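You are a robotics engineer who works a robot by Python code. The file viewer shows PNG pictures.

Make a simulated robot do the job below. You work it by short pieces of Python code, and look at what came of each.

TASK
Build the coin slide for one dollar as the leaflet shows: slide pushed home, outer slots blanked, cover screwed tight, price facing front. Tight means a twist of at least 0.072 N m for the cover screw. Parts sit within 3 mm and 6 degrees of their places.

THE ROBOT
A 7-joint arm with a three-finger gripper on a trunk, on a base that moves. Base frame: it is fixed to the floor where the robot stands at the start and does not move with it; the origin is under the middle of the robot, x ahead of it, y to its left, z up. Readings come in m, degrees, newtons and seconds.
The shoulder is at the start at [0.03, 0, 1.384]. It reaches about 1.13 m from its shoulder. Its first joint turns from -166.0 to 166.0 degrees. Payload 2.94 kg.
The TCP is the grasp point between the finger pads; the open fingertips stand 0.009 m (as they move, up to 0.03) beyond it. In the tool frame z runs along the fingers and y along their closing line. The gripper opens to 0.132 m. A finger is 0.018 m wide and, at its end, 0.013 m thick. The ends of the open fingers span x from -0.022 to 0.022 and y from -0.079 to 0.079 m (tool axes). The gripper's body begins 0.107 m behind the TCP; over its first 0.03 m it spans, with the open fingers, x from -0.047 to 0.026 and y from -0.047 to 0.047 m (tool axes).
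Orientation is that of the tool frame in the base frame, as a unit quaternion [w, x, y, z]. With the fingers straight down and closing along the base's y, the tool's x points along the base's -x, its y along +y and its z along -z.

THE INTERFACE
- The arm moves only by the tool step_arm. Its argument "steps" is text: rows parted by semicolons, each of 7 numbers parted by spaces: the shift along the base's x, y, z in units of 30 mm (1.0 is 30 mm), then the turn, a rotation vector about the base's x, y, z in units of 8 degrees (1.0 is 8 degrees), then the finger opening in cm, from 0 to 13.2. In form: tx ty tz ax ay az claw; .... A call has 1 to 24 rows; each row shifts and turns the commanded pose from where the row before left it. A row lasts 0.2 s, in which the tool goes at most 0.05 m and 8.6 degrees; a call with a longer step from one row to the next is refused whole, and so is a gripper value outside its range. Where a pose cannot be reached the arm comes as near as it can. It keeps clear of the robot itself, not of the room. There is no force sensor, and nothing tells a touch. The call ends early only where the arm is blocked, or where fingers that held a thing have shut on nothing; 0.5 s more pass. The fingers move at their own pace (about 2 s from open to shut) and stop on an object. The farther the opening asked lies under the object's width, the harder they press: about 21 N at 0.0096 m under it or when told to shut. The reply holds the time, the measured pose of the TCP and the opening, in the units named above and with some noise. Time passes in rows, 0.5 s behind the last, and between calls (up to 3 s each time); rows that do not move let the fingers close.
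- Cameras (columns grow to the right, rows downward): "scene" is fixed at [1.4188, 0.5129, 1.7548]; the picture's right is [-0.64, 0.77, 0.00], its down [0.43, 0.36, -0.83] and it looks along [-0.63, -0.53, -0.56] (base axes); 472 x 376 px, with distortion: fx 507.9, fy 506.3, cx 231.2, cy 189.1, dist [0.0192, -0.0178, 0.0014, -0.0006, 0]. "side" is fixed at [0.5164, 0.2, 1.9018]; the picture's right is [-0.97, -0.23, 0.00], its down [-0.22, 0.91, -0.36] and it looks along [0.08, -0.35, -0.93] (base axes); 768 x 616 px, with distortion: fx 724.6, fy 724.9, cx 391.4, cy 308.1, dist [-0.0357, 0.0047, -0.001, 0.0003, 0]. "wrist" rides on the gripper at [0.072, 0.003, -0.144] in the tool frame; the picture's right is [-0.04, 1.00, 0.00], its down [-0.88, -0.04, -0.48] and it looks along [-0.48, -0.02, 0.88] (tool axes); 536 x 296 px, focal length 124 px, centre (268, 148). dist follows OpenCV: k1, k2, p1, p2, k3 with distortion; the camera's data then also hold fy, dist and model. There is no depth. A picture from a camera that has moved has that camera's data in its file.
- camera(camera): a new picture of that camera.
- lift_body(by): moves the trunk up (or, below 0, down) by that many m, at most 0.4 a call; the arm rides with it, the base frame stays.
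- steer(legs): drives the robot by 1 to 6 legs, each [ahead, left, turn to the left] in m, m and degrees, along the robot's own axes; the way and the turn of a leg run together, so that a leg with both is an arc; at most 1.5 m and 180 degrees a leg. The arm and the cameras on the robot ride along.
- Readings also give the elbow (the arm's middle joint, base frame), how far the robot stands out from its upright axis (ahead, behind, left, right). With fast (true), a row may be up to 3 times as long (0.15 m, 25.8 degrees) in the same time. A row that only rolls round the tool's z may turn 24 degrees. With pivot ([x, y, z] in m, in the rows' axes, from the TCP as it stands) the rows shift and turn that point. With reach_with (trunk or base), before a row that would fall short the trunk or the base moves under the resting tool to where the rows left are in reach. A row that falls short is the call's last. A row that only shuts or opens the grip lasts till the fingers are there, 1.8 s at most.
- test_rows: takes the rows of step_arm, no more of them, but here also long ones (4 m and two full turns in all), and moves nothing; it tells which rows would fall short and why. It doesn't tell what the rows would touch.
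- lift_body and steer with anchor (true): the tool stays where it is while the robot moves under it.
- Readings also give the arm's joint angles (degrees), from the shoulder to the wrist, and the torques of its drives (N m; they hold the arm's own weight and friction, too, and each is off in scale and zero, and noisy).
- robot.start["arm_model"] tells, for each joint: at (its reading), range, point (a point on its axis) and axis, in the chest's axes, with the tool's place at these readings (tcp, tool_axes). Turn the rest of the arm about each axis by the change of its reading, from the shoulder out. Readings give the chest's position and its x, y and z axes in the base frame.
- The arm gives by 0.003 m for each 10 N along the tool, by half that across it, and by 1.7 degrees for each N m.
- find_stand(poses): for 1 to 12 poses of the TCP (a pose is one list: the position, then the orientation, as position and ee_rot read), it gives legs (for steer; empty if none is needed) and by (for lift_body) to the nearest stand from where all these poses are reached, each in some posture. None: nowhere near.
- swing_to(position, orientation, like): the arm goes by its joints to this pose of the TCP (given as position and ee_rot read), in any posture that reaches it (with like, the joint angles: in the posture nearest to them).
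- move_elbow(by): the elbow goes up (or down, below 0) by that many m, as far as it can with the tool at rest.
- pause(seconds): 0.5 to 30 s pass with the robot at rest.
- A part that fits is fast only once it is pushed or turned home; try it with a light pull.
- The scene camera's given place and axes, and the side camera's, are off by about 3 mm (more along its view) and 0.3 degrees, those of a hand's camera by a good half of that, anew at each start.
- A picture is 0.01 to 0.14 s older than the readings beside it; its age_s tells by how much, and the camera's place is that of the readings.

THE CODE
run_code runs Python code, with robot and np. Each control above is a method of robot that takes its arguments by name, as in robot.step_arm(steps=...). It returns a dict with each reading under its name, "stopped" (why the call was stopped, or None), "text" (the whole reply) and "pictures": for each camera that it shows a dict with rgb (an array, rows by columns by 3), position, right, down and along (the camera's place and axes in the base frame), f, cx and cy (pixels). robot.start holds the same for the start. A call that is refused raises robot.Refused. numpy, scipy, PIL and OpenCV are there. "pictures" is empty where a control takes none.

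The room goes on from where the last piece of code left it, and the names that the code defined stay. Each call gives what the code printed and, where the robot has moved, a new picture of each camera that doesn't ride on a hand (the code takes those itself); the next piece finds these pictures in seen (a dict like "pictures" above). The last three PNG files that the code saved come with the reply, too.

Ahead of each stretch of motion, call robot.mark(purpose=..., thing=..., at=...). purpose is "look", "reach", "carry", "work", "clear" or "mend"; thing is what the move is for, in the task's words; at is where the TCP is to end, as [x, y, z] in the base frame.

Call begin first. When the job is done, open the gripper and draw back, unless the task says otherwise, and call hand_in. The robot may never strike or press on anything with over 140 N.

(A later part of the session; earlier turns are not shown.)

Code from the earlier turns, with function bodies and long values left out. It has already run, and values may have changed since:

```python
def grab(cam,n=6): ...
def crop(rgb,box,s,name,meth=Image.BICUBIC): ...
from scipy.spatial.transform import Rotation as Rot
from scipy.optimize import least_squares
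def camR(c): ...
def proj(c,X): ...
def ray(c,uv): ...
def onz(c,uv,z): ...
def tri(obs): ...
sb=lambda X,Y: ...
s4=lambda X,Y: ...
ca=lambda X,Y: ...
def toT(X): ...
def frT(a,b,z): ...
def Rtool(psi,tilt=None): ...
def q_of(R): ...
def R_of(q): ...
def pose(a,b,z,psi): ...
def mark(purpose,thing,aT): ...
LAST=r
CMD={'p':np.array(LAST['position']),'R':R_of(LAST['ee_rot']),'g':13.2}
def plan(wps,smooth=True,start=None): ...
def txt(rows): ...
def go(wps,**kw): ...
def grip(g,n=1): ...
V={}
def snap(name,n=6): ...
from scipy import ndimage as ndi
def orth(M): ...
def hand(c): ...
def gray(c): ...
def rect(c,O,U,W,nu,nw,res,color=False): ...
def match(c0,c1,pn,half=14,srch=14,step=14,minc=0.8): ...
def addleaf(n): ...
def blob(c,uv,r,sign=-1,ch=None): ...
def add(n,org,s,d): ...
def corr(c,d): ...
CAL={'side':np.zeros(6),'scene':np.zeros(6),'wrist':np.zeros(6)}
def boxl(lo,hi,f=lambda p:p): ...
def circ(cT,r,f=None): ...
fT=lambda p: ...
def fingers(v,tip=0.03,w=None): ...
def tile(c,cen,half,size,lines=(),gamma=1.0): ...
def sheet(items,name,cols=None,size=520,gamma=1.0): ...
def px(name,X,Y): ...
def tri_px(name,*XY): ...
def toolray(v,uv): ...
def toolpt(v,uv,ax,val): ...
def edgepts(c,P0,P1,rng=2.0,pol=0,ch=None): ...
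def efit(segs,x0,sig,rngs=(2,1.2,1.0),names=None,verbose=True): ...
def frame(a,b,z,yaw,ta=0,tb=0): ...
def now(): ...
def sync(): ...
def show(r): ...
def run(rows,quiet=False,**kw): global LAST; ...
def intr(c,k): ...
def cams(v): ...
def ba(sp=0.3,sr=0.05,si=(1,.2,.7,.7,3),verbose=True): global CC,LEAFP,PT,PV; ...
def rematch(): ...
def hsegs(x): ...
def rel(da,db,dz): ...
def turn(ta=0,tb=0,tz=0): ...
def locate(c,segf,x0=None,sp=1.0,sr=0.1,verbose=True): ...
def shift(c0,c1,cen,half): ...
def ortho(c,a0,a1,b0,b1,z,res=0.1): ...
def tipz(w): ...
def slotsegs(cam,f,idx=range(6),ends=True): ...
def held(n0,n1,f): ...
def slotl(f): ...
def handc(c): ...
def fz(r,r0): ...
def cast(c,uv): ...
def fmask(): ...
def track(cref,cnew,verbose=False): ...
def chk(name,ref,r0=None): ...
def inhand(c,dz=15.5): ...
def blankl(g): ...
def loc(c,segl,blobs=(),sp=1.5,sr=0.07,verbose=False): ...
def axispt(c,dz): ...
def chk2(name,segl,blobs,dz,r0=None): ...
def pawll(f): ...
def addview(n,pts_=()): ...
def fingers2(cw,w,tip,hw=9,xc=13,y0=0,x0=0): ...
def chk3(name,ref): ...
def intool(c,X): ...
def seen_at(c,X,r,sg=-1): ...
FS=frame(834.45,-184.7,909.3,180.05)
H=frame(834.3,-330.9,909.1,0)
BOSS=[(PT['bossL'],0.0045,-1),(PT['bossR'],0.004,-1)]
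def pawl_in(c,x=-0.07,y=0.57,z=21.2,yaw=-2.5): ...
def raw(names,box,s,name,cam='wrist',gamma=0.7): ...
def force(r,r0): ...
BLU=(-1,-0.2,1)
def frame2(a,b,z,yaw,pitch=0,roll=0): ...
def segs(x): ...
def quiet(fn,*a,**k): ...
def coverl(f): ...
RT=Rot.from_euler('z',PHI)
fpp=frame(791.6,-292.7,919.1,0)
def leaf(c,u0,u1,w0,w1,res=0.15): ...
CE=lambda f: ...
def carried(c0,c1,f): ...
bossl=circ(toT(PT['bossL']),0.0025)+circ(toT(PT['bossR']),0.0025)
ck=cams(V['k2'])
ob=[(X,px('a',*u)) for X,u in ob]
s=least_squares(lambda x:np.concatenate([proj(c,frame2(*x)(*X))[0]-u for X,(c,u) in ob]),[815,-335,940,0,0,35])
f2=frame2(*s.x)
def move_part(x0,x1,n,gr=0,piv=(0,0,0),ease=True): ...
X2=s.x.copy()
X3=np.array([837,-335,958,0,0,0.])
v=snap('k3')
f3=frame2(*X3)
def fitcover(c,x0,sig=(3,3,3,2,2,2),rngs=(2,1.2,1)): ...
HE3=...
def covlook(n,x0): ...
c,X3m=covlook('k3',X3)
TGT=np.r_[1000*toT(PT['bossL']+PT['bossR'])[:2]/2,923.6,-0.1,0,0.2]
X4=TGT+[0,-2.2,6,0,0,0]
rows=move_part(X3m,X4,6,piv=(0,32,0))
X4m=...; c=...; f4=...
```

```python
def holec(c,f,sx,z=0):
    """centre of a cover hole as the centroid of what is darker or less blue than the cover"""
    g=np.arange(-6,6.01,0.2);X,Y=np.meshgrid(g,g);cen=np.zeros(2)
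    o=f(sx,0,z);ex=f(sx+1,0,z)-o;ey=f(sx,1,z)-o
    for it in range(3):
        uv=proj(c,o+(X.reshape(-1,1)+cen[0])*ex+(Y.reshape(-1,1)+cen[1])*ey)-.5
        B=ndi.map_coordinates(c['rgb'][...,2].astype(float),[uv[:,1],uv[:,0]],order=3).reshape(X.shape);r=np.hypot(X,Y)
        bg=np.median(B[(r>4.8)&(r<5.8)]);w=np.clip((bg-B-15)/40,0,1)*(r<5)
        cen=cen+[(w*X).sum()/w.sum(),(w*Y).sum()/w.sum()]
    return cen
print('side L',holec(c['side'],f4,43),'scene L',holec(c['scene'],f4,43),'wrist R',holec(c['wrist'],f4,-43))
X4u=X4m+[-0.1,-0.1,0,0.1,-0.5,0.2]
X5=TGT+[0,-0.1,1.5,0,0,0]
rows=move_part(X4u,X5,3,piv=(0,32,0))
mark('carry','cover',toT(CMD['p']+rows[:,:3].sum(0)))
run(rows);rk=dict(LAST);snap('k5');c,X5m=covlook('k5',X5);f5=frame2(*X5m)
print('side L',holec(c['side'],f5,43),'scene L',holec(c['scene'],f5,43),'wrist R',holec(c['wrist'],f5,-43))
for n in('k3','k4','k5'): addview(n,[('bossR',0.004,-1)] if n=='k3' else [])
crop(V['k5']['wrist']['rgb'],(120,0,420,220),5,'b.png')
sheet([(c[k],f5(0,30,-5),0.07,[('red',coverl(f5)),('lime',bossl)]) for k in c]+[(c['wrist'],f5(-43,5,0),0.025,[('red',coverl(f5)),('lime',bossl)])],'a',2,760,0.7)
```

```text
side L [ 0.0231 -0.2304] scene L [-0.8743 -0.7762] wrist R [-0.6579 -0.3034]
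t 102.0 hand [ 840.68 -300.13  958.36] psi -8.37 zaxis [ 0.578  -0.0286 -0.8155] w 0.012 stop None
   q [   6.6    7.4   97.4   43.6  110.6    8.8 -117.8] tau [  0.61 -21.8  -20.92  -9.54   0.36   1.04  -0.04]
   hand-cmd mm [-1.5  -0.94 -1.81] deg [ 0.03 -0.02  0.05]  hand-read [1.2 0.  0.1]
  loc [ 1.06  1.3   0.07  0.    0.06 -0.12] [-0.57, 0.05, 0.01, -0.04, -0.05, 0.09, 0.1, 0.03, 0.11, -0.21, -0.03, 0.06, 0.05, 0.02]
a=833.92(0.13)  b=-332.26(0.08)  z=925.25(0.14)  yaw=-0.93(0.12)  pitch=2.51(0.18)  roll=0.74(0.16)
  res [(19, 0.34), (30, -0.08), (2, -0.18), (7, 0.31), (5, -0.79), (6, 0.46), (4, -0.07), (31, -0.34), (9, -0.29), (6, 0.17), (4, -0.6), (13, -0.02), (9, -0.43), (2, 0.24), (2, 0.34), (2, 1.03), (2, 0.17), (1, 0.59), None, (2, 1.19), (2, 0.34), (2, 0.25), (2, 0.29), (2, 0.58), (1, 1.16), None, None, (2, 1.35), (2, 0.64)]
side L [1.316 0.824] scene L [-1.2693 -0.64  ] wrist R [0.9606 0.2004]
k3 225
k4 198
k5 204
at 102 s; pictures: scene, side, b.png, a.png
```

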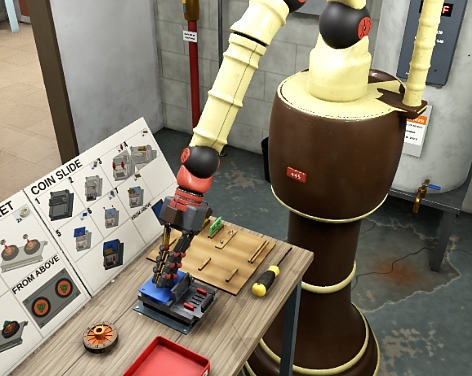

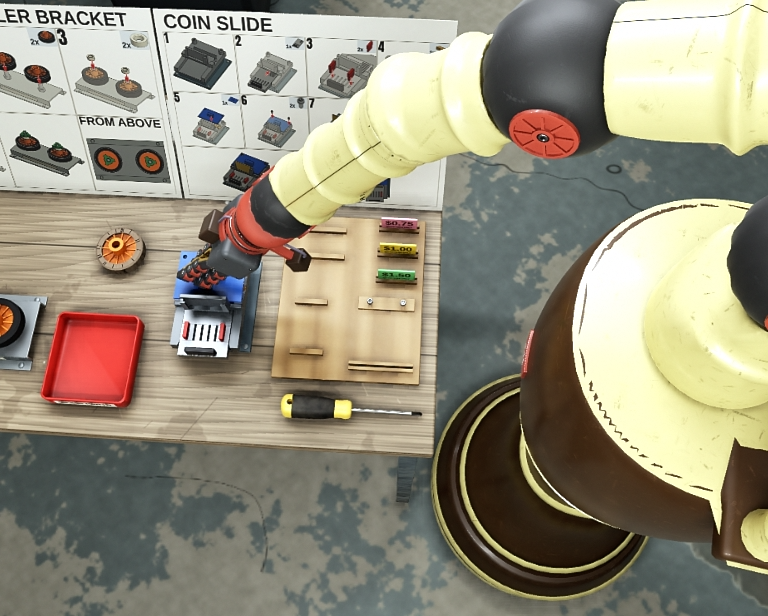

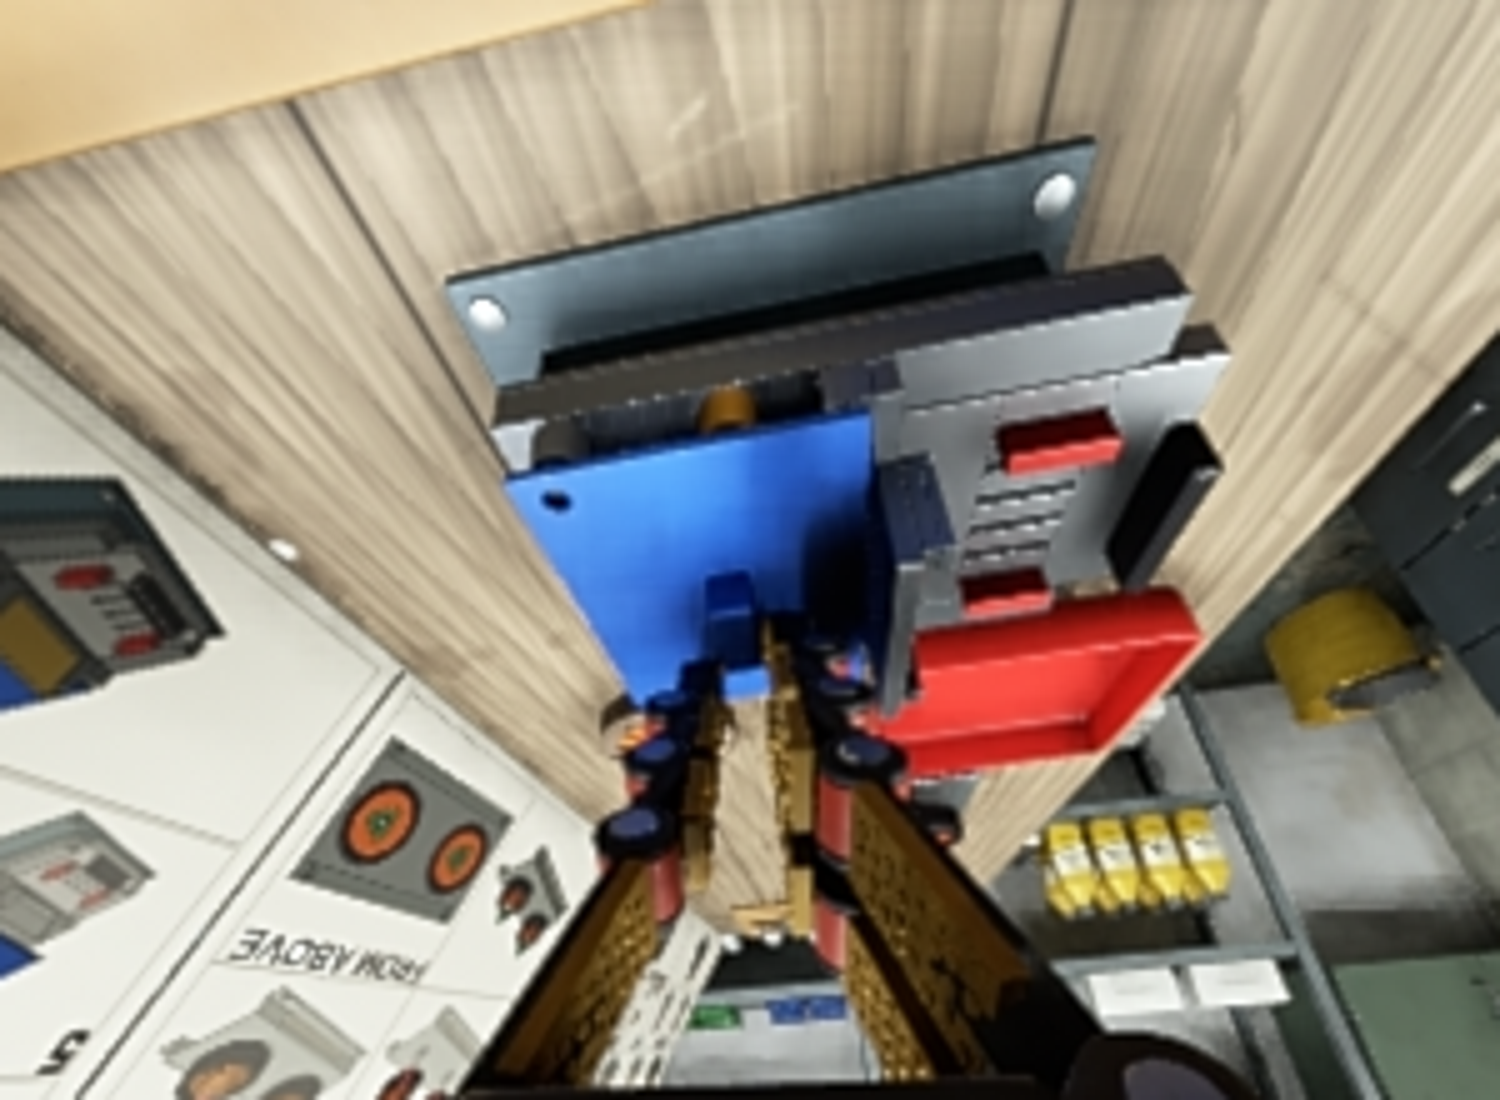

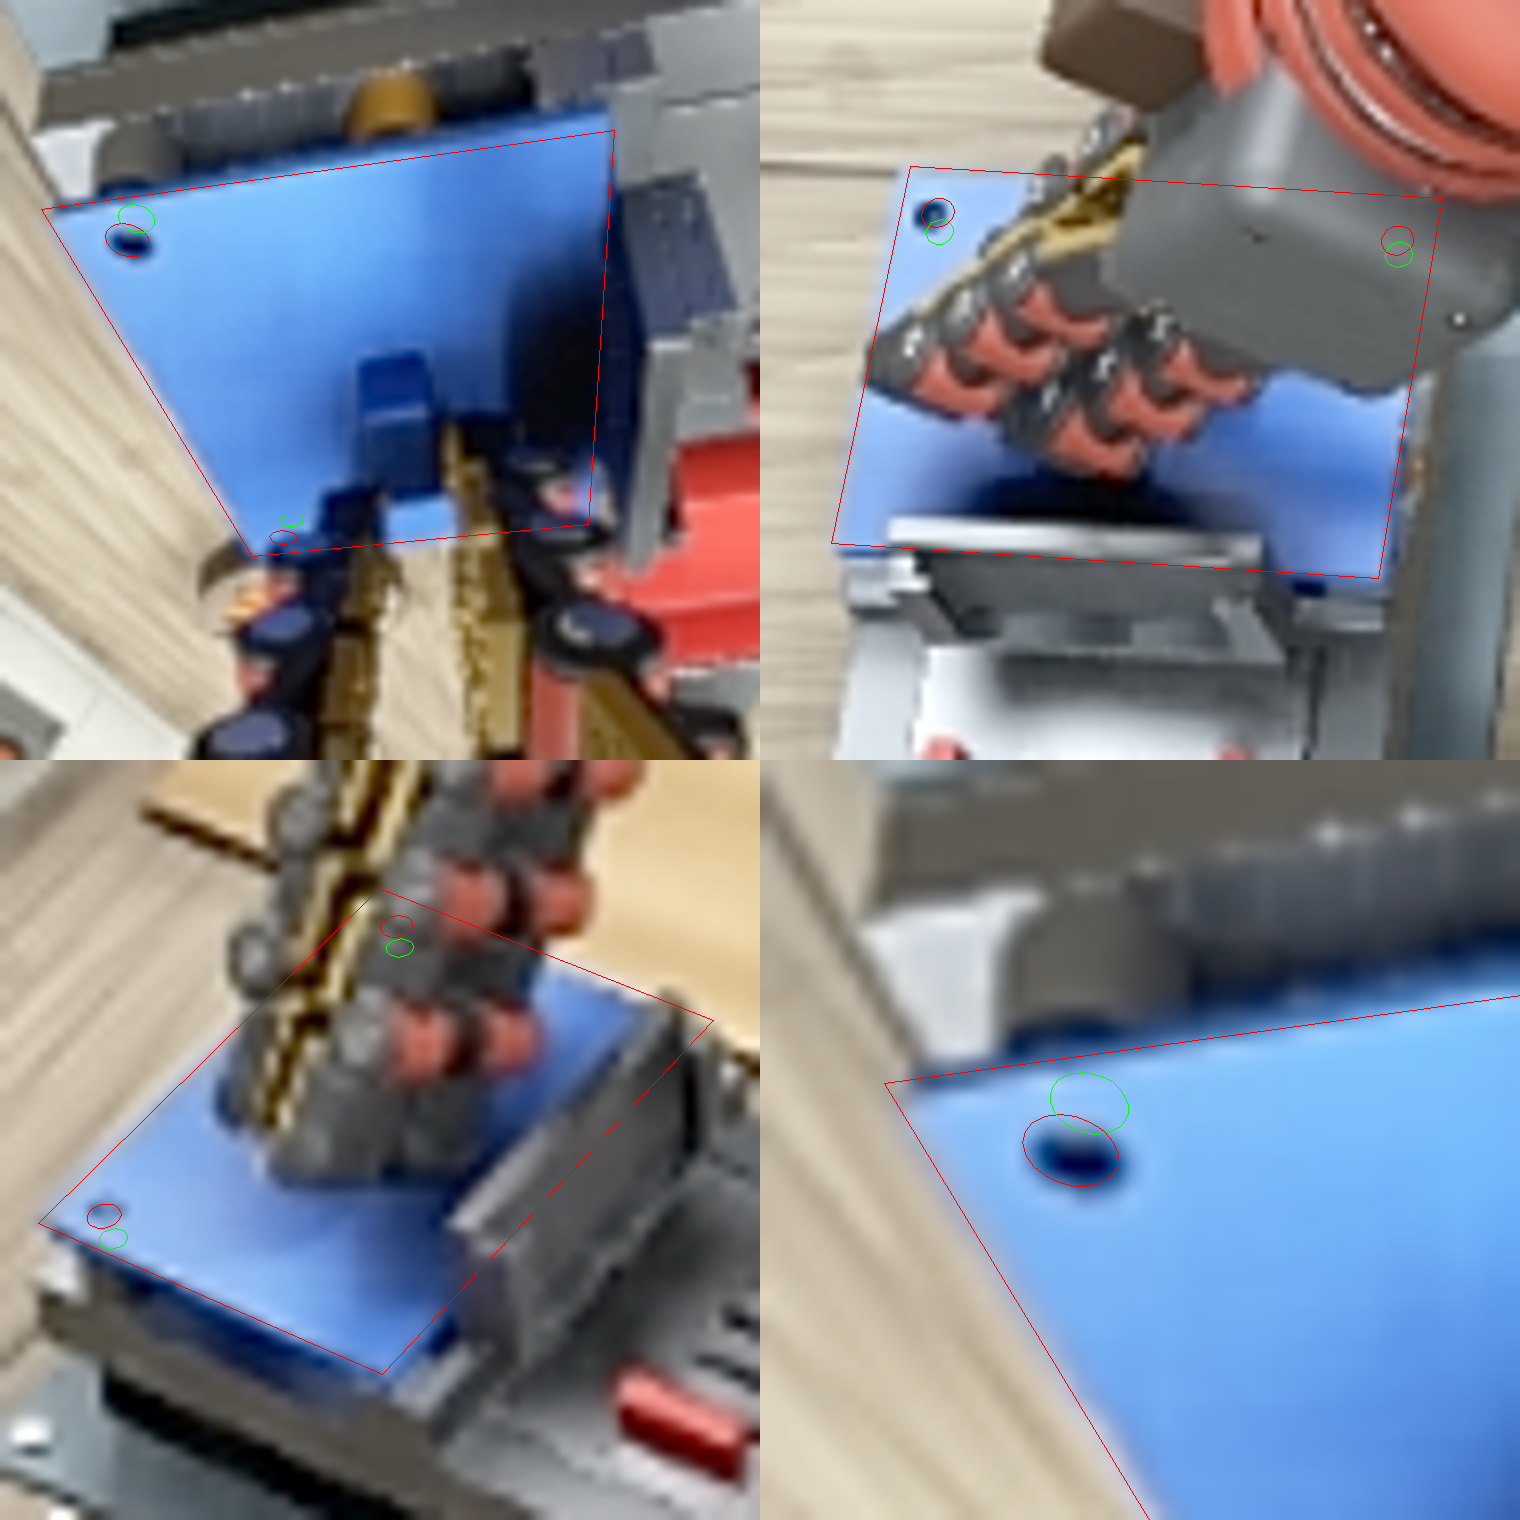

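```python
add('k5',(120,0),5,dict(boltBR=(486,312),boltFR=(1056,194),baseBR=(447,282),baseFR=(1096,142),speck=(284,549)))
s=ba(sp=0.9,sr=0.08,si=(.1,.02,.1,.1,.1),verbose=False)
for k in['bossL','bossR','pin','scr1','scr2']: print(k,(1000*toT(PT[k])).round(2))
print(CAL['wrist'],[axispt(CC[n],0) for n in('k3','k4','k5')],axispt(V['k5']['cw'],0))
def fitcover(c,x0,sig=(3,3,3,2,2,2),rngs=(1.5,1.2,1)):
    G=(0,.6,1)
    def segs(x):
        f=frame2(*x);w,b0,b1=50.1,-9.0,67.2;a,s,cc=c['wrist'],c['side'],c['scene']
        return [(a,f(-46,b0,0),f(20,b0,0),0,BLU),(a,f(-w,8,0),f(-w,28,0),0,G),(a,f(-w,46,0),f(-w,64,0),0,G),(a,f(w,26,0),f(w,36,0),0,BLU),(a,f(-47,b1,0),f(-36,b1,0),0,BLU),
           (s,f(w,-6,0),f(w,12,0),0,BLU),(s,f(w,45,0),f(w,64,0),0,BLU),(s,f(46,b0,0),f(32,b0,0),0,BLU),(s,f(-48,b1,0),f(-32,b1,0),0,G),(s,f(48,b1,0),f(42,b1,0),0,G),(s,f(-w,40,0),f(-w,64,0),0,G),
           (cc,f(46,b0,0),f(10,b0,0),0,BLU),(cc,f(-w,34,0),f(-w,50,0),0,BLU),(cc,f(w,-5,0),f(w,62,0),0,G),(cc,f(47,b1,0),f(38,b1,0),0,G)]
    return efit(segs,x0,sig,rngs=rngs,names='a b z yaw pitch roll'.split())
for n,x0 in(('k3',X3m),('k4',X4m),('k5',X5)):
    c=cams(V[n]);c['wrist']=CC[n];x=fitcover(c,x0);f5=frame2(*x);print('   in tool',intool(CC[n],f5(43,0,0)),intool(CC[n],f5(-43,0,0)),intool(CC[n],f5(0,67,0)))
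X5m=x
print('side L',holec(c['side'],f5,43),'scene L',holec(c['scene'],f5,43),'wrist R',holec(c['wrist'],f5,-43))
bossl=circ(toT(PT['bossL']),0.0025)+circ(toT(PT['bossR']),0.0025)
sheet([(c[k],f5(0,30,-5),0.07,[('red',coverl(f5)),('lime',bossl)]) for k in c]+[(c['wrist'],f5(-43,5,0),0.025,[('red',coverl(f5)),('lime',bossl+circ(toT(PT['bossR']),0.0065)+circ(toT(PT['bossR'])-[0,0,.012],0.0065))])],'a',2,760,0.7)
```

```text
bossL [ 877.49 -331.21  918.78]
bossR [ 791.44 -330.99  919.46]
pin [ 791.72 -292.88  918.1 ]
scr1 [ 600.42 -292.55  880.73]
scr2 [ 550.32 -292.62  879.92]
[-1.2752 -1.4286  2.1365  0.0026  0.1079  0.0068] [array([ 844.43, -302.69,  991.87]), array([ 838.66, -301.61,  962.27]), array([ 840.83, -299.75,  958.96])] [ 840.42 -299.58  960.62]
a=837.72(0.10)  b=-334.06(0.09)  z=957.90(0.15)  yaw=0.41(0.11)  pitch=-0.31(0.20)  roll=1.59(0.12)
  res [(19, 0.01), (9, 0.01), (9, 0.03), (2, 0.07), (4, 0.17), (5, -0.03), (6, 0.09), (4, -0.3), (5, -0.17), (2, 1.01), (7, -0.25), (7, 0.11), (3, -0.35), (13, 0.06), (2, 0.04)]
   in tool [-13.9  -28.8   49.94] [ 55.59 -38.15   0.15] [28.96 33.02 23.88]
a=833.31(0.11)  b=-333.08(0.10)  z=927.06(0.17)  yaw=0.27(0.12)  pitch=1.02(0.22)  roll=-0.62(0.12)
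  res [(19, 0.07), (9, -0.05), (9, 0.09), (2, -0.05), (4, 0.66), (5, -0.02), (6, 0.18), (4, 0.02), (5, -0.27), (2, 0.85), (7, -0.11), (6, 0.09), (3, -0.17), (13, -0.02), (2, 0.18)]
   in tool [-13.79 -29.18  50.61] [ 55.76 -38.77   0.94] [28.74 32.54 23.78]
a=834.62(0.11)  b=-331.60(0.11)  z=924.70(0.16)  yaw=-0.30(0.13)  pitch=-0.16(0.25)  roll=-0.03(0.13)
  res [(19, 0.26), (9, -0.04), (9, 0.09), (2, -0.01), (4, 0.41), (5, -0.08), (6, 0.23), (4, 0.21), (5, -0.62), (2, 0.65), (7, -0.08), (6, 0.18), (3, -0.14), (13, -0.06), (2, 0.43)]
   in tool [-13.75 -29.28  50.08] [ 55.79 -38.53   0.33] [28.8  32.63 23.71]
side L [0.0788 0.2261] scene L [-0.6847 -0.9024] wrist R [ 0.2157 -0.1009]
at 102 s; pictures: a.png
```

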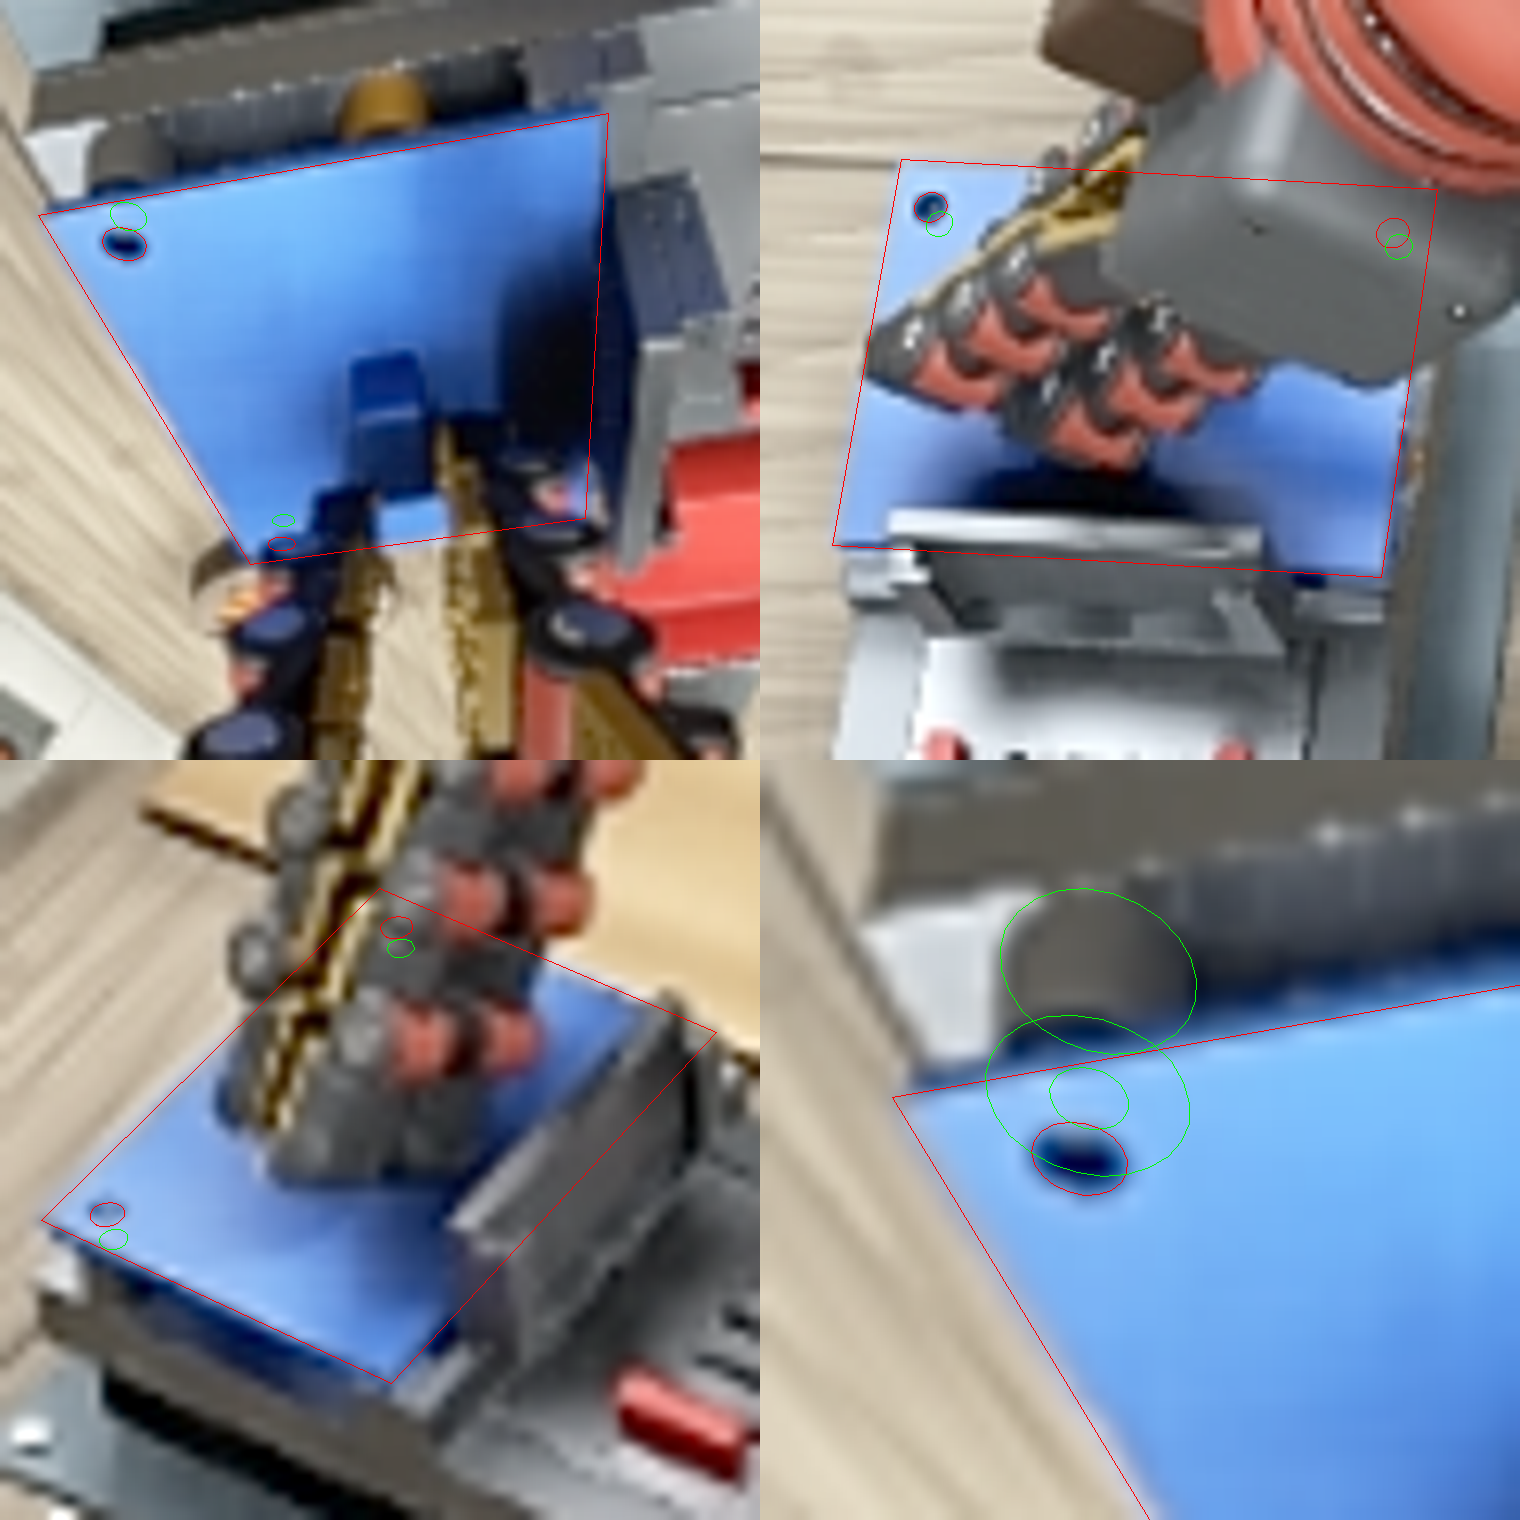

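```python
DZ=-1.65
FS=frame(834.5,-184.9,909.3+DZ,180.05);H=frame(834.35,-331.1,909.1+DZ,0);fpp=frame(791.7,-292.9,919.1+DZ,0)
BOSS=[(PT['bossL'],0.0045,-1),(PT['bossR'],0.004,-1)]
def tipz(w): return 0.0275-(0.064-np.sqrt(0.064**2-((w-0.037)/2)**2))
def cast(c,uv):
    X=onz(c,uv,0.9222);t=toT(X)
    w=toT(onz(c,uv,0.9495));u=toT(onz(c,uv,0.9075))
    if min(w[1],u[1])<-0.245 and max(w[1],u[1])>-0.267 and min(w[0],u[0])<0.872 and max(w[0],u[0])>0.797: return None
    if 0.782<t[0]<0.887 and -0.343<t[1]<-0.262: return None if (abs(t[0]-.8344)<.022 and abs(t[1]+.299)<.014) else X
    if 0.783<u[0]<0.886 and -0.339<u[1]<-0.183: return onz(c,uv,0.9075)
    X=onz(c,uv,0.869);t=toT(X)
    if 0.518<t[0]<0.741 and -0.44<t[1]<-0.168: return onz(c,uv,0.873)
    X=onz(c,uv,0.8625);t=toT(X)
    if 0.495<t[0]<0.9 and -0.465<t[1]<-0.06: return X
    if t[0]>0.5 and t[1]<=-0.465:
        o,d=ray(c,uv);O,nn=LEAFP;X=o+d*((O-o)@nn/(d@nn))
        if X[2]<1.11 and 0.5<toT(X)[0]<1.25: return X
    return None
def leafloc(c,extra=(),sp=1.5,sr=0.08):
    """pose of a wrist view from the leaflet's texture, plus extra (point, pixel) pairs"""
    m=match(CC['side'],c,'leaf',srch=6,minc=0.94);O,nn=LEAFP;X=[];Q=[]
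    for v in m.values():
        o,d=ray(CC['side'],v[0]);X.append(o+d*((O-o)@nn/(d@nn)));Q.append(v[1])
    wt=[1/.35]*len(X)+[1/.15]*len(extra);X+= [e[0] for e in extra];Q+=[e[1] for e in extra];X=np.array(X);Q=np.array(Q);wt=np.array(wt)[:,None]
    def res(x):
        r=((proj(corr(c,x),X)-Q)*wt).ravel();return np.r_[np.sign(r)*np.sqrt(6*np.log1p(r*r/6)),x/([sp]*3+[sr]*3)]
    return corr(c,least_squares(res,np.zeros(6)).x)
def bolts(c): return [(PT[k],blob(c,proj(c,PT[k])[0],0.0055*c['f']/((PT[k]-c['position'])@camR(c)[2]),1)) for k in('boltBR','boltFR')]
def covlook(n,x0):
    c=cams(V[n]);cw=leafloc(c['wrist']);c['wrist']=leafloc(c['wrist'],bolts(cw));V[n]['cw']=c['wrist'];print('hand',axispt(c['wrist'],0))
    x=fitcover(c,x0);f=frame2(*x);print('side L',holec(c['side'],f,43),'wrist R',holec(c['wrist'],f,-43));return c,x
covlook('k5',X5m)
r=go([(rel(-0.1,0.45,-3.4),None,0,0.0012)]);print('F',force(r,rk),fz(r,rk));snap('k6');c,X6m=covlook('k6',X5m+[0,.4,-2.7,0,0,0])
```

```text
hand [ 841.25 -300.24  958.98]
a=834.73(0.11)  b=-331.86(0.10)  z=924.87(0.15)  yaw=-0.13(0.11)  pitch=0.04(0.21)  roll=0.25(0.13)
  res [(19, 0.15), (9, -0.05), (9, 0.06), (2, -0.1), (4, 0.21), (5, -0.03), (6, 0.22), (4, 0.14), (5, -0.23), (2, 0.53), (7, -0.03), (6, 0.11), (3, -0.31), (13, -0.04), (2, 0.33)]
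side L [-0.0152  0.3357] wrist R [ 0.2156 -0.0477]
t 102.9 hand [ 840.71 -299.62  956.46] psi -8.43 zaxis [ 0.5776 -0.0266 -0.8159] w 0.012 stop None
   q [   6.5    8.    97.1   43.5  112.     8.8 -119.2] tau [  0.42 -19.66 -18.8   -8.05   0.37   0.91  -0.02]
   hand-cmd mm [-1.37 -0.89 -0.31] deg [0.16 0.01 0.07]  hand-read [0.1 1.3 0.5]
F [-3.3  6.2] 3.4753235450045015
hand [ 841.42 -299.71  956.95]
a=834.78(0.11)  b=-331.21(0.10)  z=922.60(0.15)  yaw=-0.09(0.12)  pitch=0.57(0.21)  roll=0.50(0.12)
  res [(19, 0.11), (9, -0.08), (9, 0.01), (2, -0.16), (4, 0.06), (5, -0.0), (6, 0.19), (4, 0.95), (5, -0.24), (2, 0.41), (7, 0.11), (6, 0.05), (3, -0.3), (13, -0.04), (2, 0.23)]
side L [-0.0953  0.1771] wrist R [0.3131 0.2395]
at 103 s; pictures: scene, side
```

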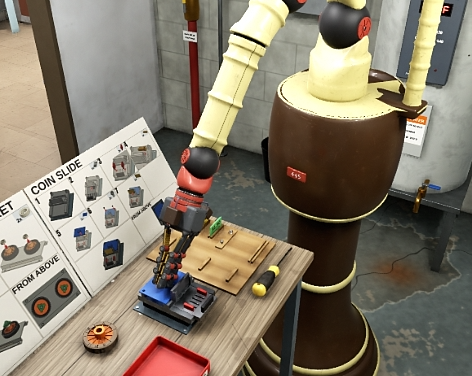

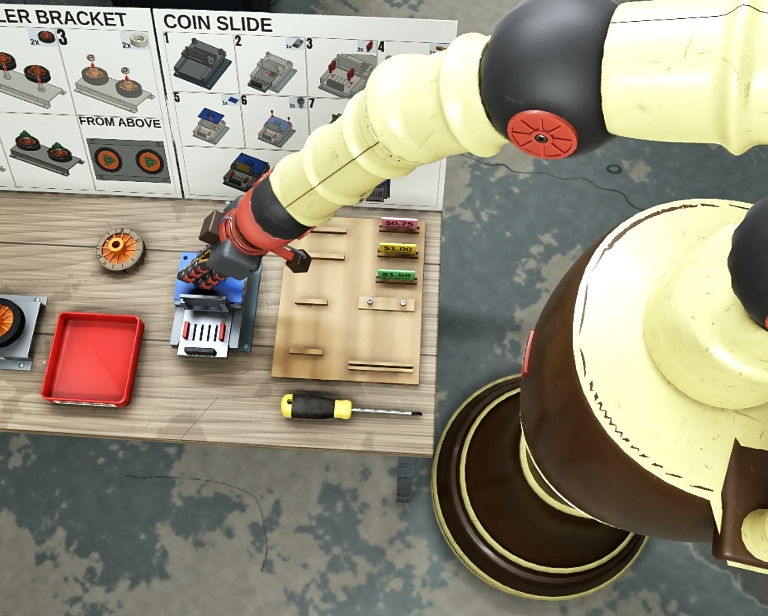

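```python
mark('clear','cover',rel(0,0,22))
run([np.r_[frT(-0.1,0,2.1)/1000,0,0,0,0],np.r_[np.zeros(6),1.7]])
snap('k7');c,X7m=covlook('k7',X6m)
```

```text
t 103.8 hand [ 840.97 -300.49  957.33] psi -8.26 zaxis [ 0.5768 -0.0264 -0.8164] w 0.0175 stop None
   q [   6.6    7.8   96.9   43.9  111.9    8.9 -119.2] tau [  0.67 -21.16 -21.16  -8.58   0.3    0.92  -0.01]
   hand-cmd mm [-1.01 -1.76 -1.54] deg [0.09 0.07 0.19]  hand-read [0.5 0.7 1.1]
hand [ 840.5  -300.59  957.32]
a=834.18(0.11)  b=-331.68(0.09)  z=922.54(0.15)  yaw=-0.27(0.12)  pitch=0.44(0.21)  roll=0.35(0.13)
  res [(19, 0.1), (9, -0.03), (9, 0.05), (2, -0.17), (4, 0.16), (5, 0.01), (6, 0.18), (4, 0.72), (5, -0.17), (2, 0.17), (7, -0.12), (6, -0.02), (3, -0.31), (13, -0.01), (2, 0.2)]
side L [-0.1044  0.2396] wrist R [0.1547 0.0263]
at 104 s; pictures: scene, side
```

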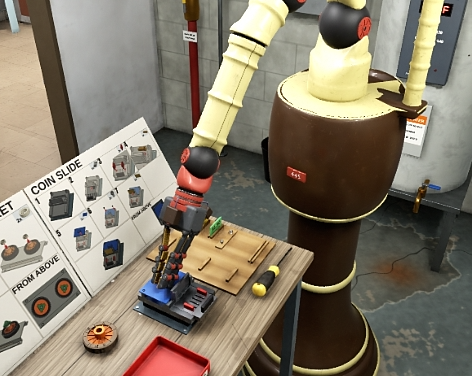

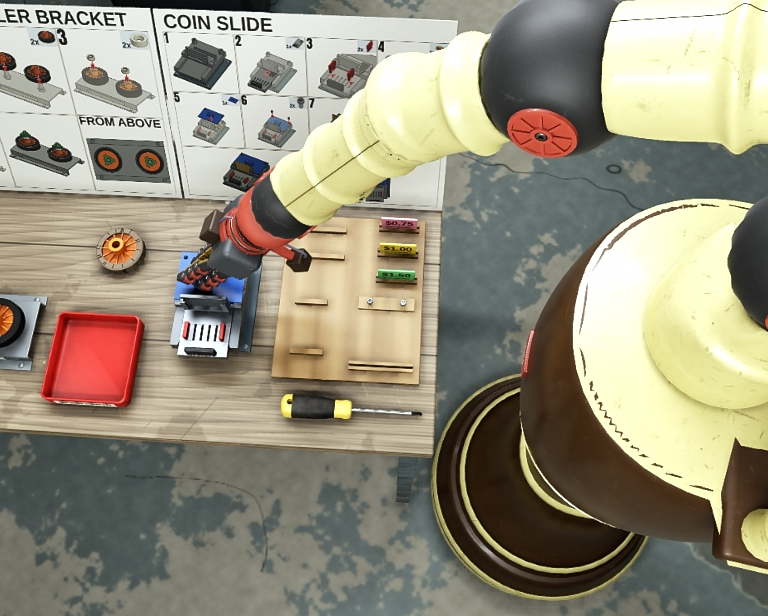

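```python
w=[(rel(0,0,6),None,1.7,0.003),(rel(0,-2,22),None,1.7,0.009),((0.838,-0.322,0.985),Rtool(0),1.7,0.02,6)]
print(robot.test_rows(steps=txt(plan(w)))['text'])
mark('clear','cover',(0.838,-0.322,0.985))
go(w);v=snap('k8');c=cams(v);c['wrist']=leafloc(c['wrist'],bolts(leafloc(c['wrist'])));v['cw']=c['wrist']
f7=frame2(*X7m)
sheet([(c[k],f7(sx,0,0),0.016,[('red',coverl(f7)),('lime',bossl)]) for sx in(-43,43) for k in c],'a',3,520,0.7)
sheet([(cc,PT[k],0.016,[]) for k in('scr1','scr2') for cc in(c['side'],c['scene'],V['p1']['cw'],cams(V['k1'])['wrist'],cams(V['c1'])['wrist'],cams(V['b2'])['wrist'])],'b',4,390,0.9)
```

```text
every row is in reach
t 107.4 hand [ 837.82 -322.    982.79] psi -0.25 zaxis [-0.0016  0.0002 -1.    ] w 0.0175 stop None
   q [  5.2  62.5 -11.2  99.2   0.   29.1 -15.3] tau [  0.   -32.65 -18.82  -6.92   0.19   0.     0.08]
   hand-cmd mm [-0.18 -0.   -2.21] deg [ 0.01  0.09 -0.25]  hand-read [ 0.9  1.4 -1.8]
at 107 s; pictures: scene, side, a.png, b.png
```

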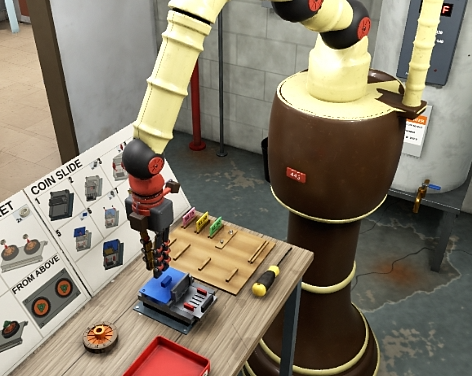

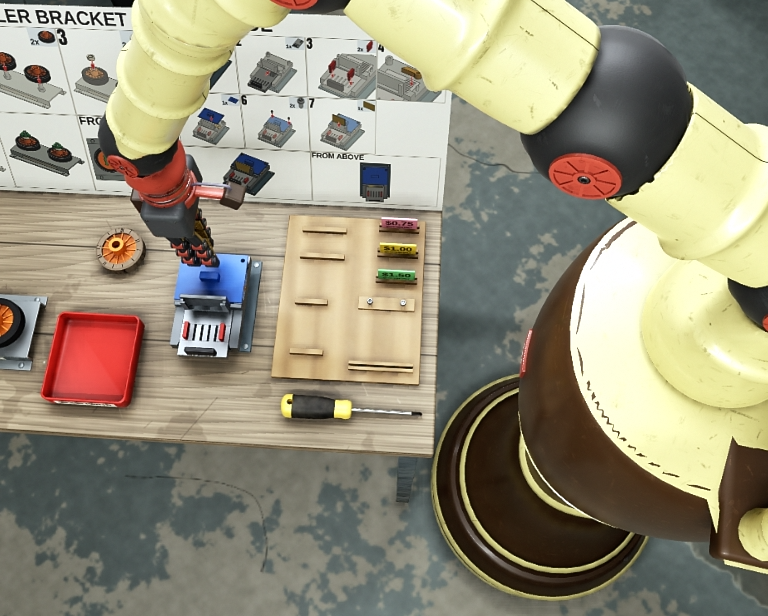

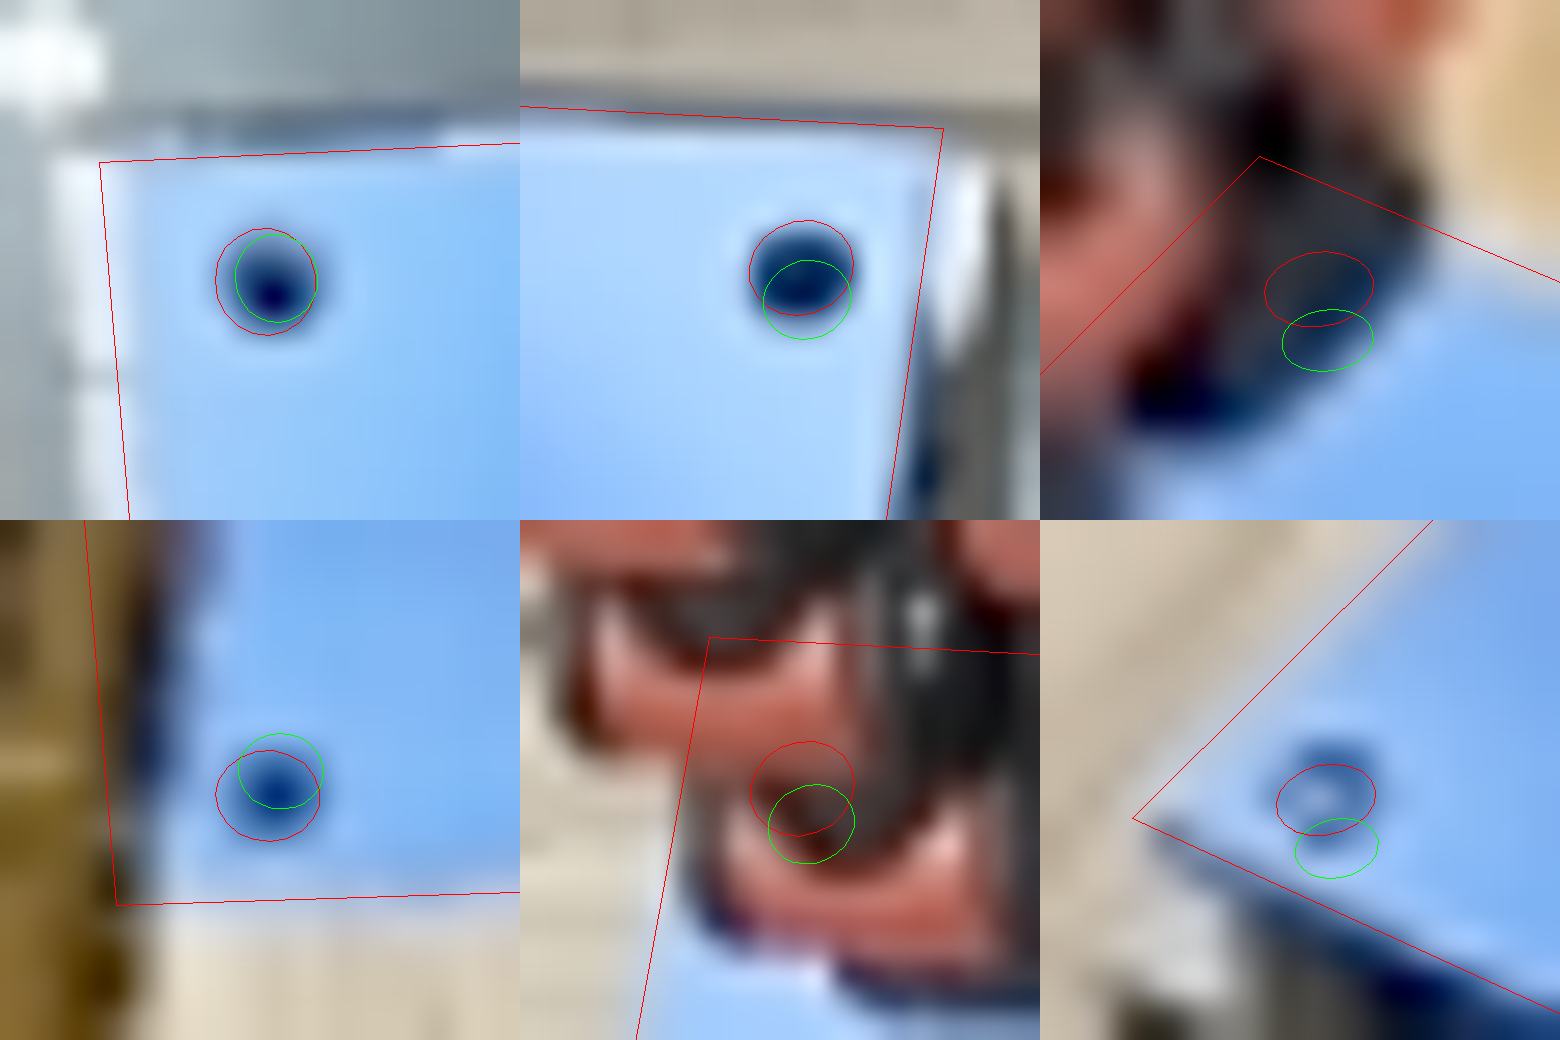

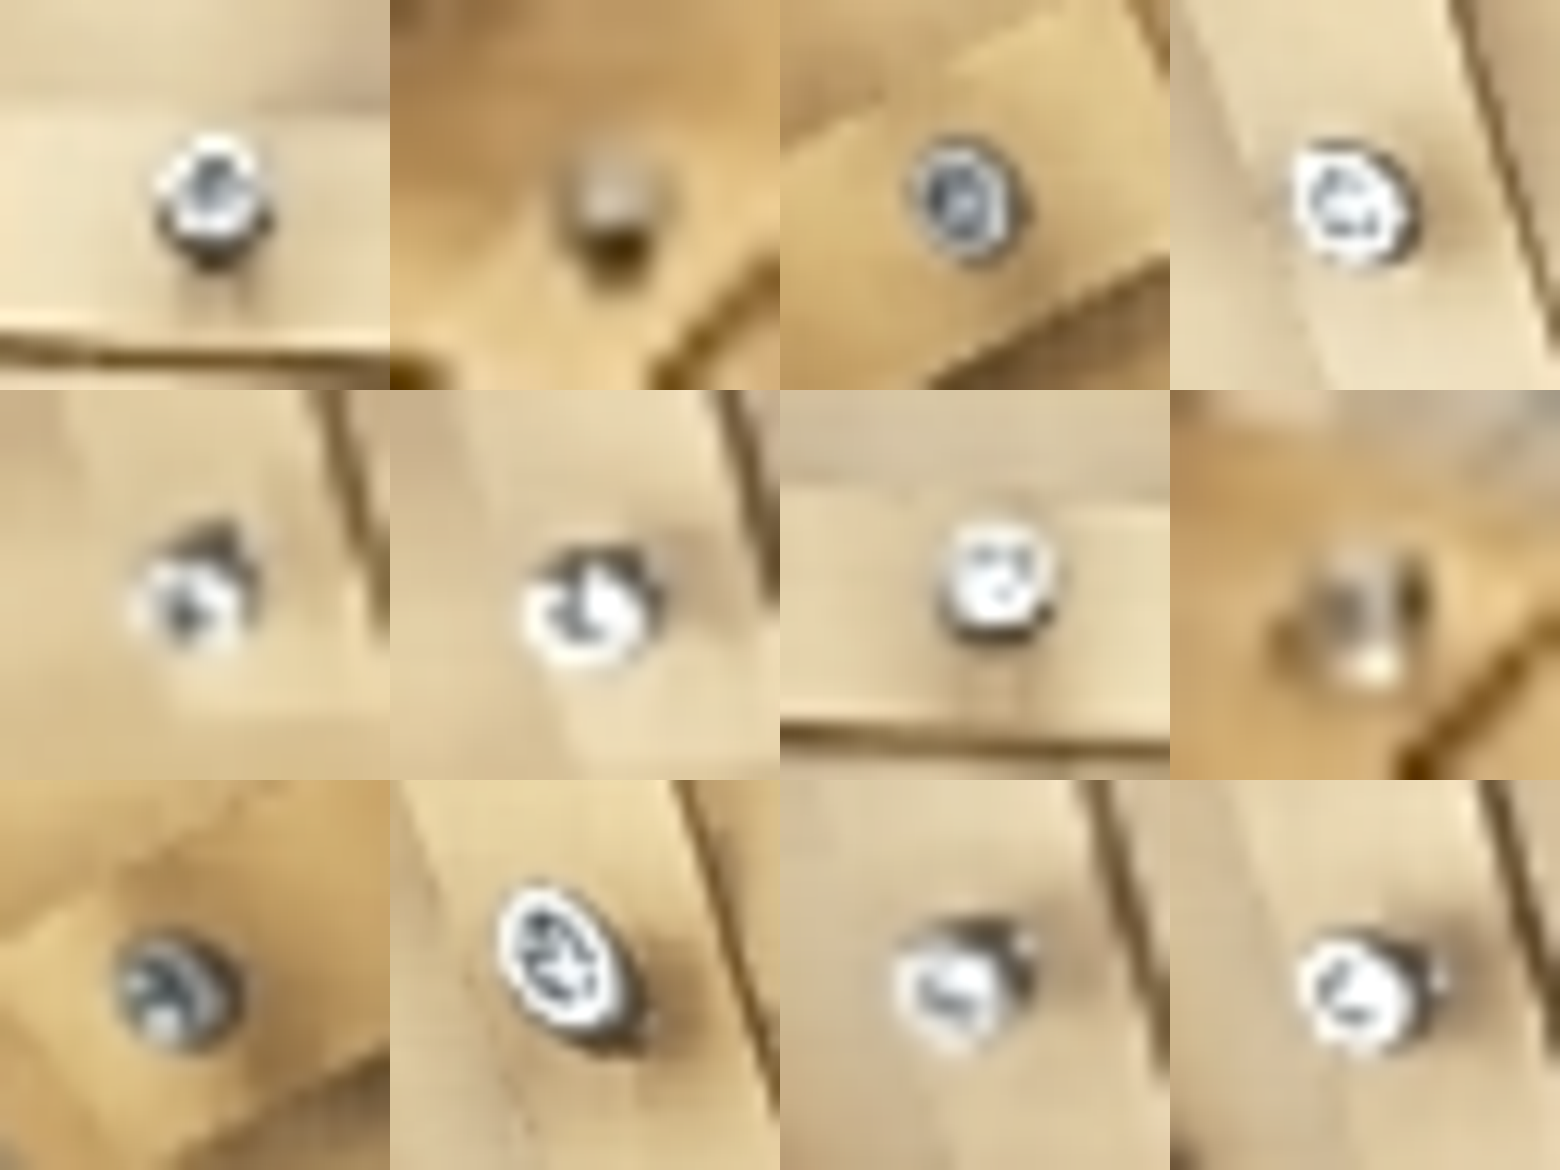

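```python
w=[((0.76,-0.312,0.98),Rtool(27),1.7,0.03),((0.612,-0.286,0.94),Rtool(80),1.7,0.028),((0.6012,-0.2850,0.915),Rtool(90),1.7,0.011)]
print(robot.test_rows(steps=txt(plan(w)))['text'])
mark('reach','cover screw',(0.6004,-0.2858,0.904))
go(w);v=snap('s0',8);c=cams(v)
scl=circ(toT(PT['scr1']),0.00465)+circ(toT(PT['scr2']),0.00465)
sheet([(c[k],PT['scr1']+[0,0,.004],0.03,[('red',scl),('cyan',fingers2(c['wrist'],17.5,26.8))][:m]) for m in(2,0) for k in c],'a',3,520,0.8)
crop(v['wrist']['rgb'],(120,0,420,220),5,'b.png')
```

```text
every row is in reach
t 111.1 hand [ 601.81 -285.99  913.79] psi 89.79 zaxis [ 0.0018 -0.0017 -1.    ] w 0.0175 stop None
   q [   9.1   51.7    8.3  124.    -0.1   -4.4 -109.1] tau [  0.59 -24.19 -12.12  -1.35   0.33   0.19  -0.09]
   hand-cmd mm [ 0.61 -0.99 -1.21] deg [-0.1  -0.1  -0.21]  hand-read [1.2 1.2 0.5]
at 111 s; pictures: scene, side, a.png, b.png
```

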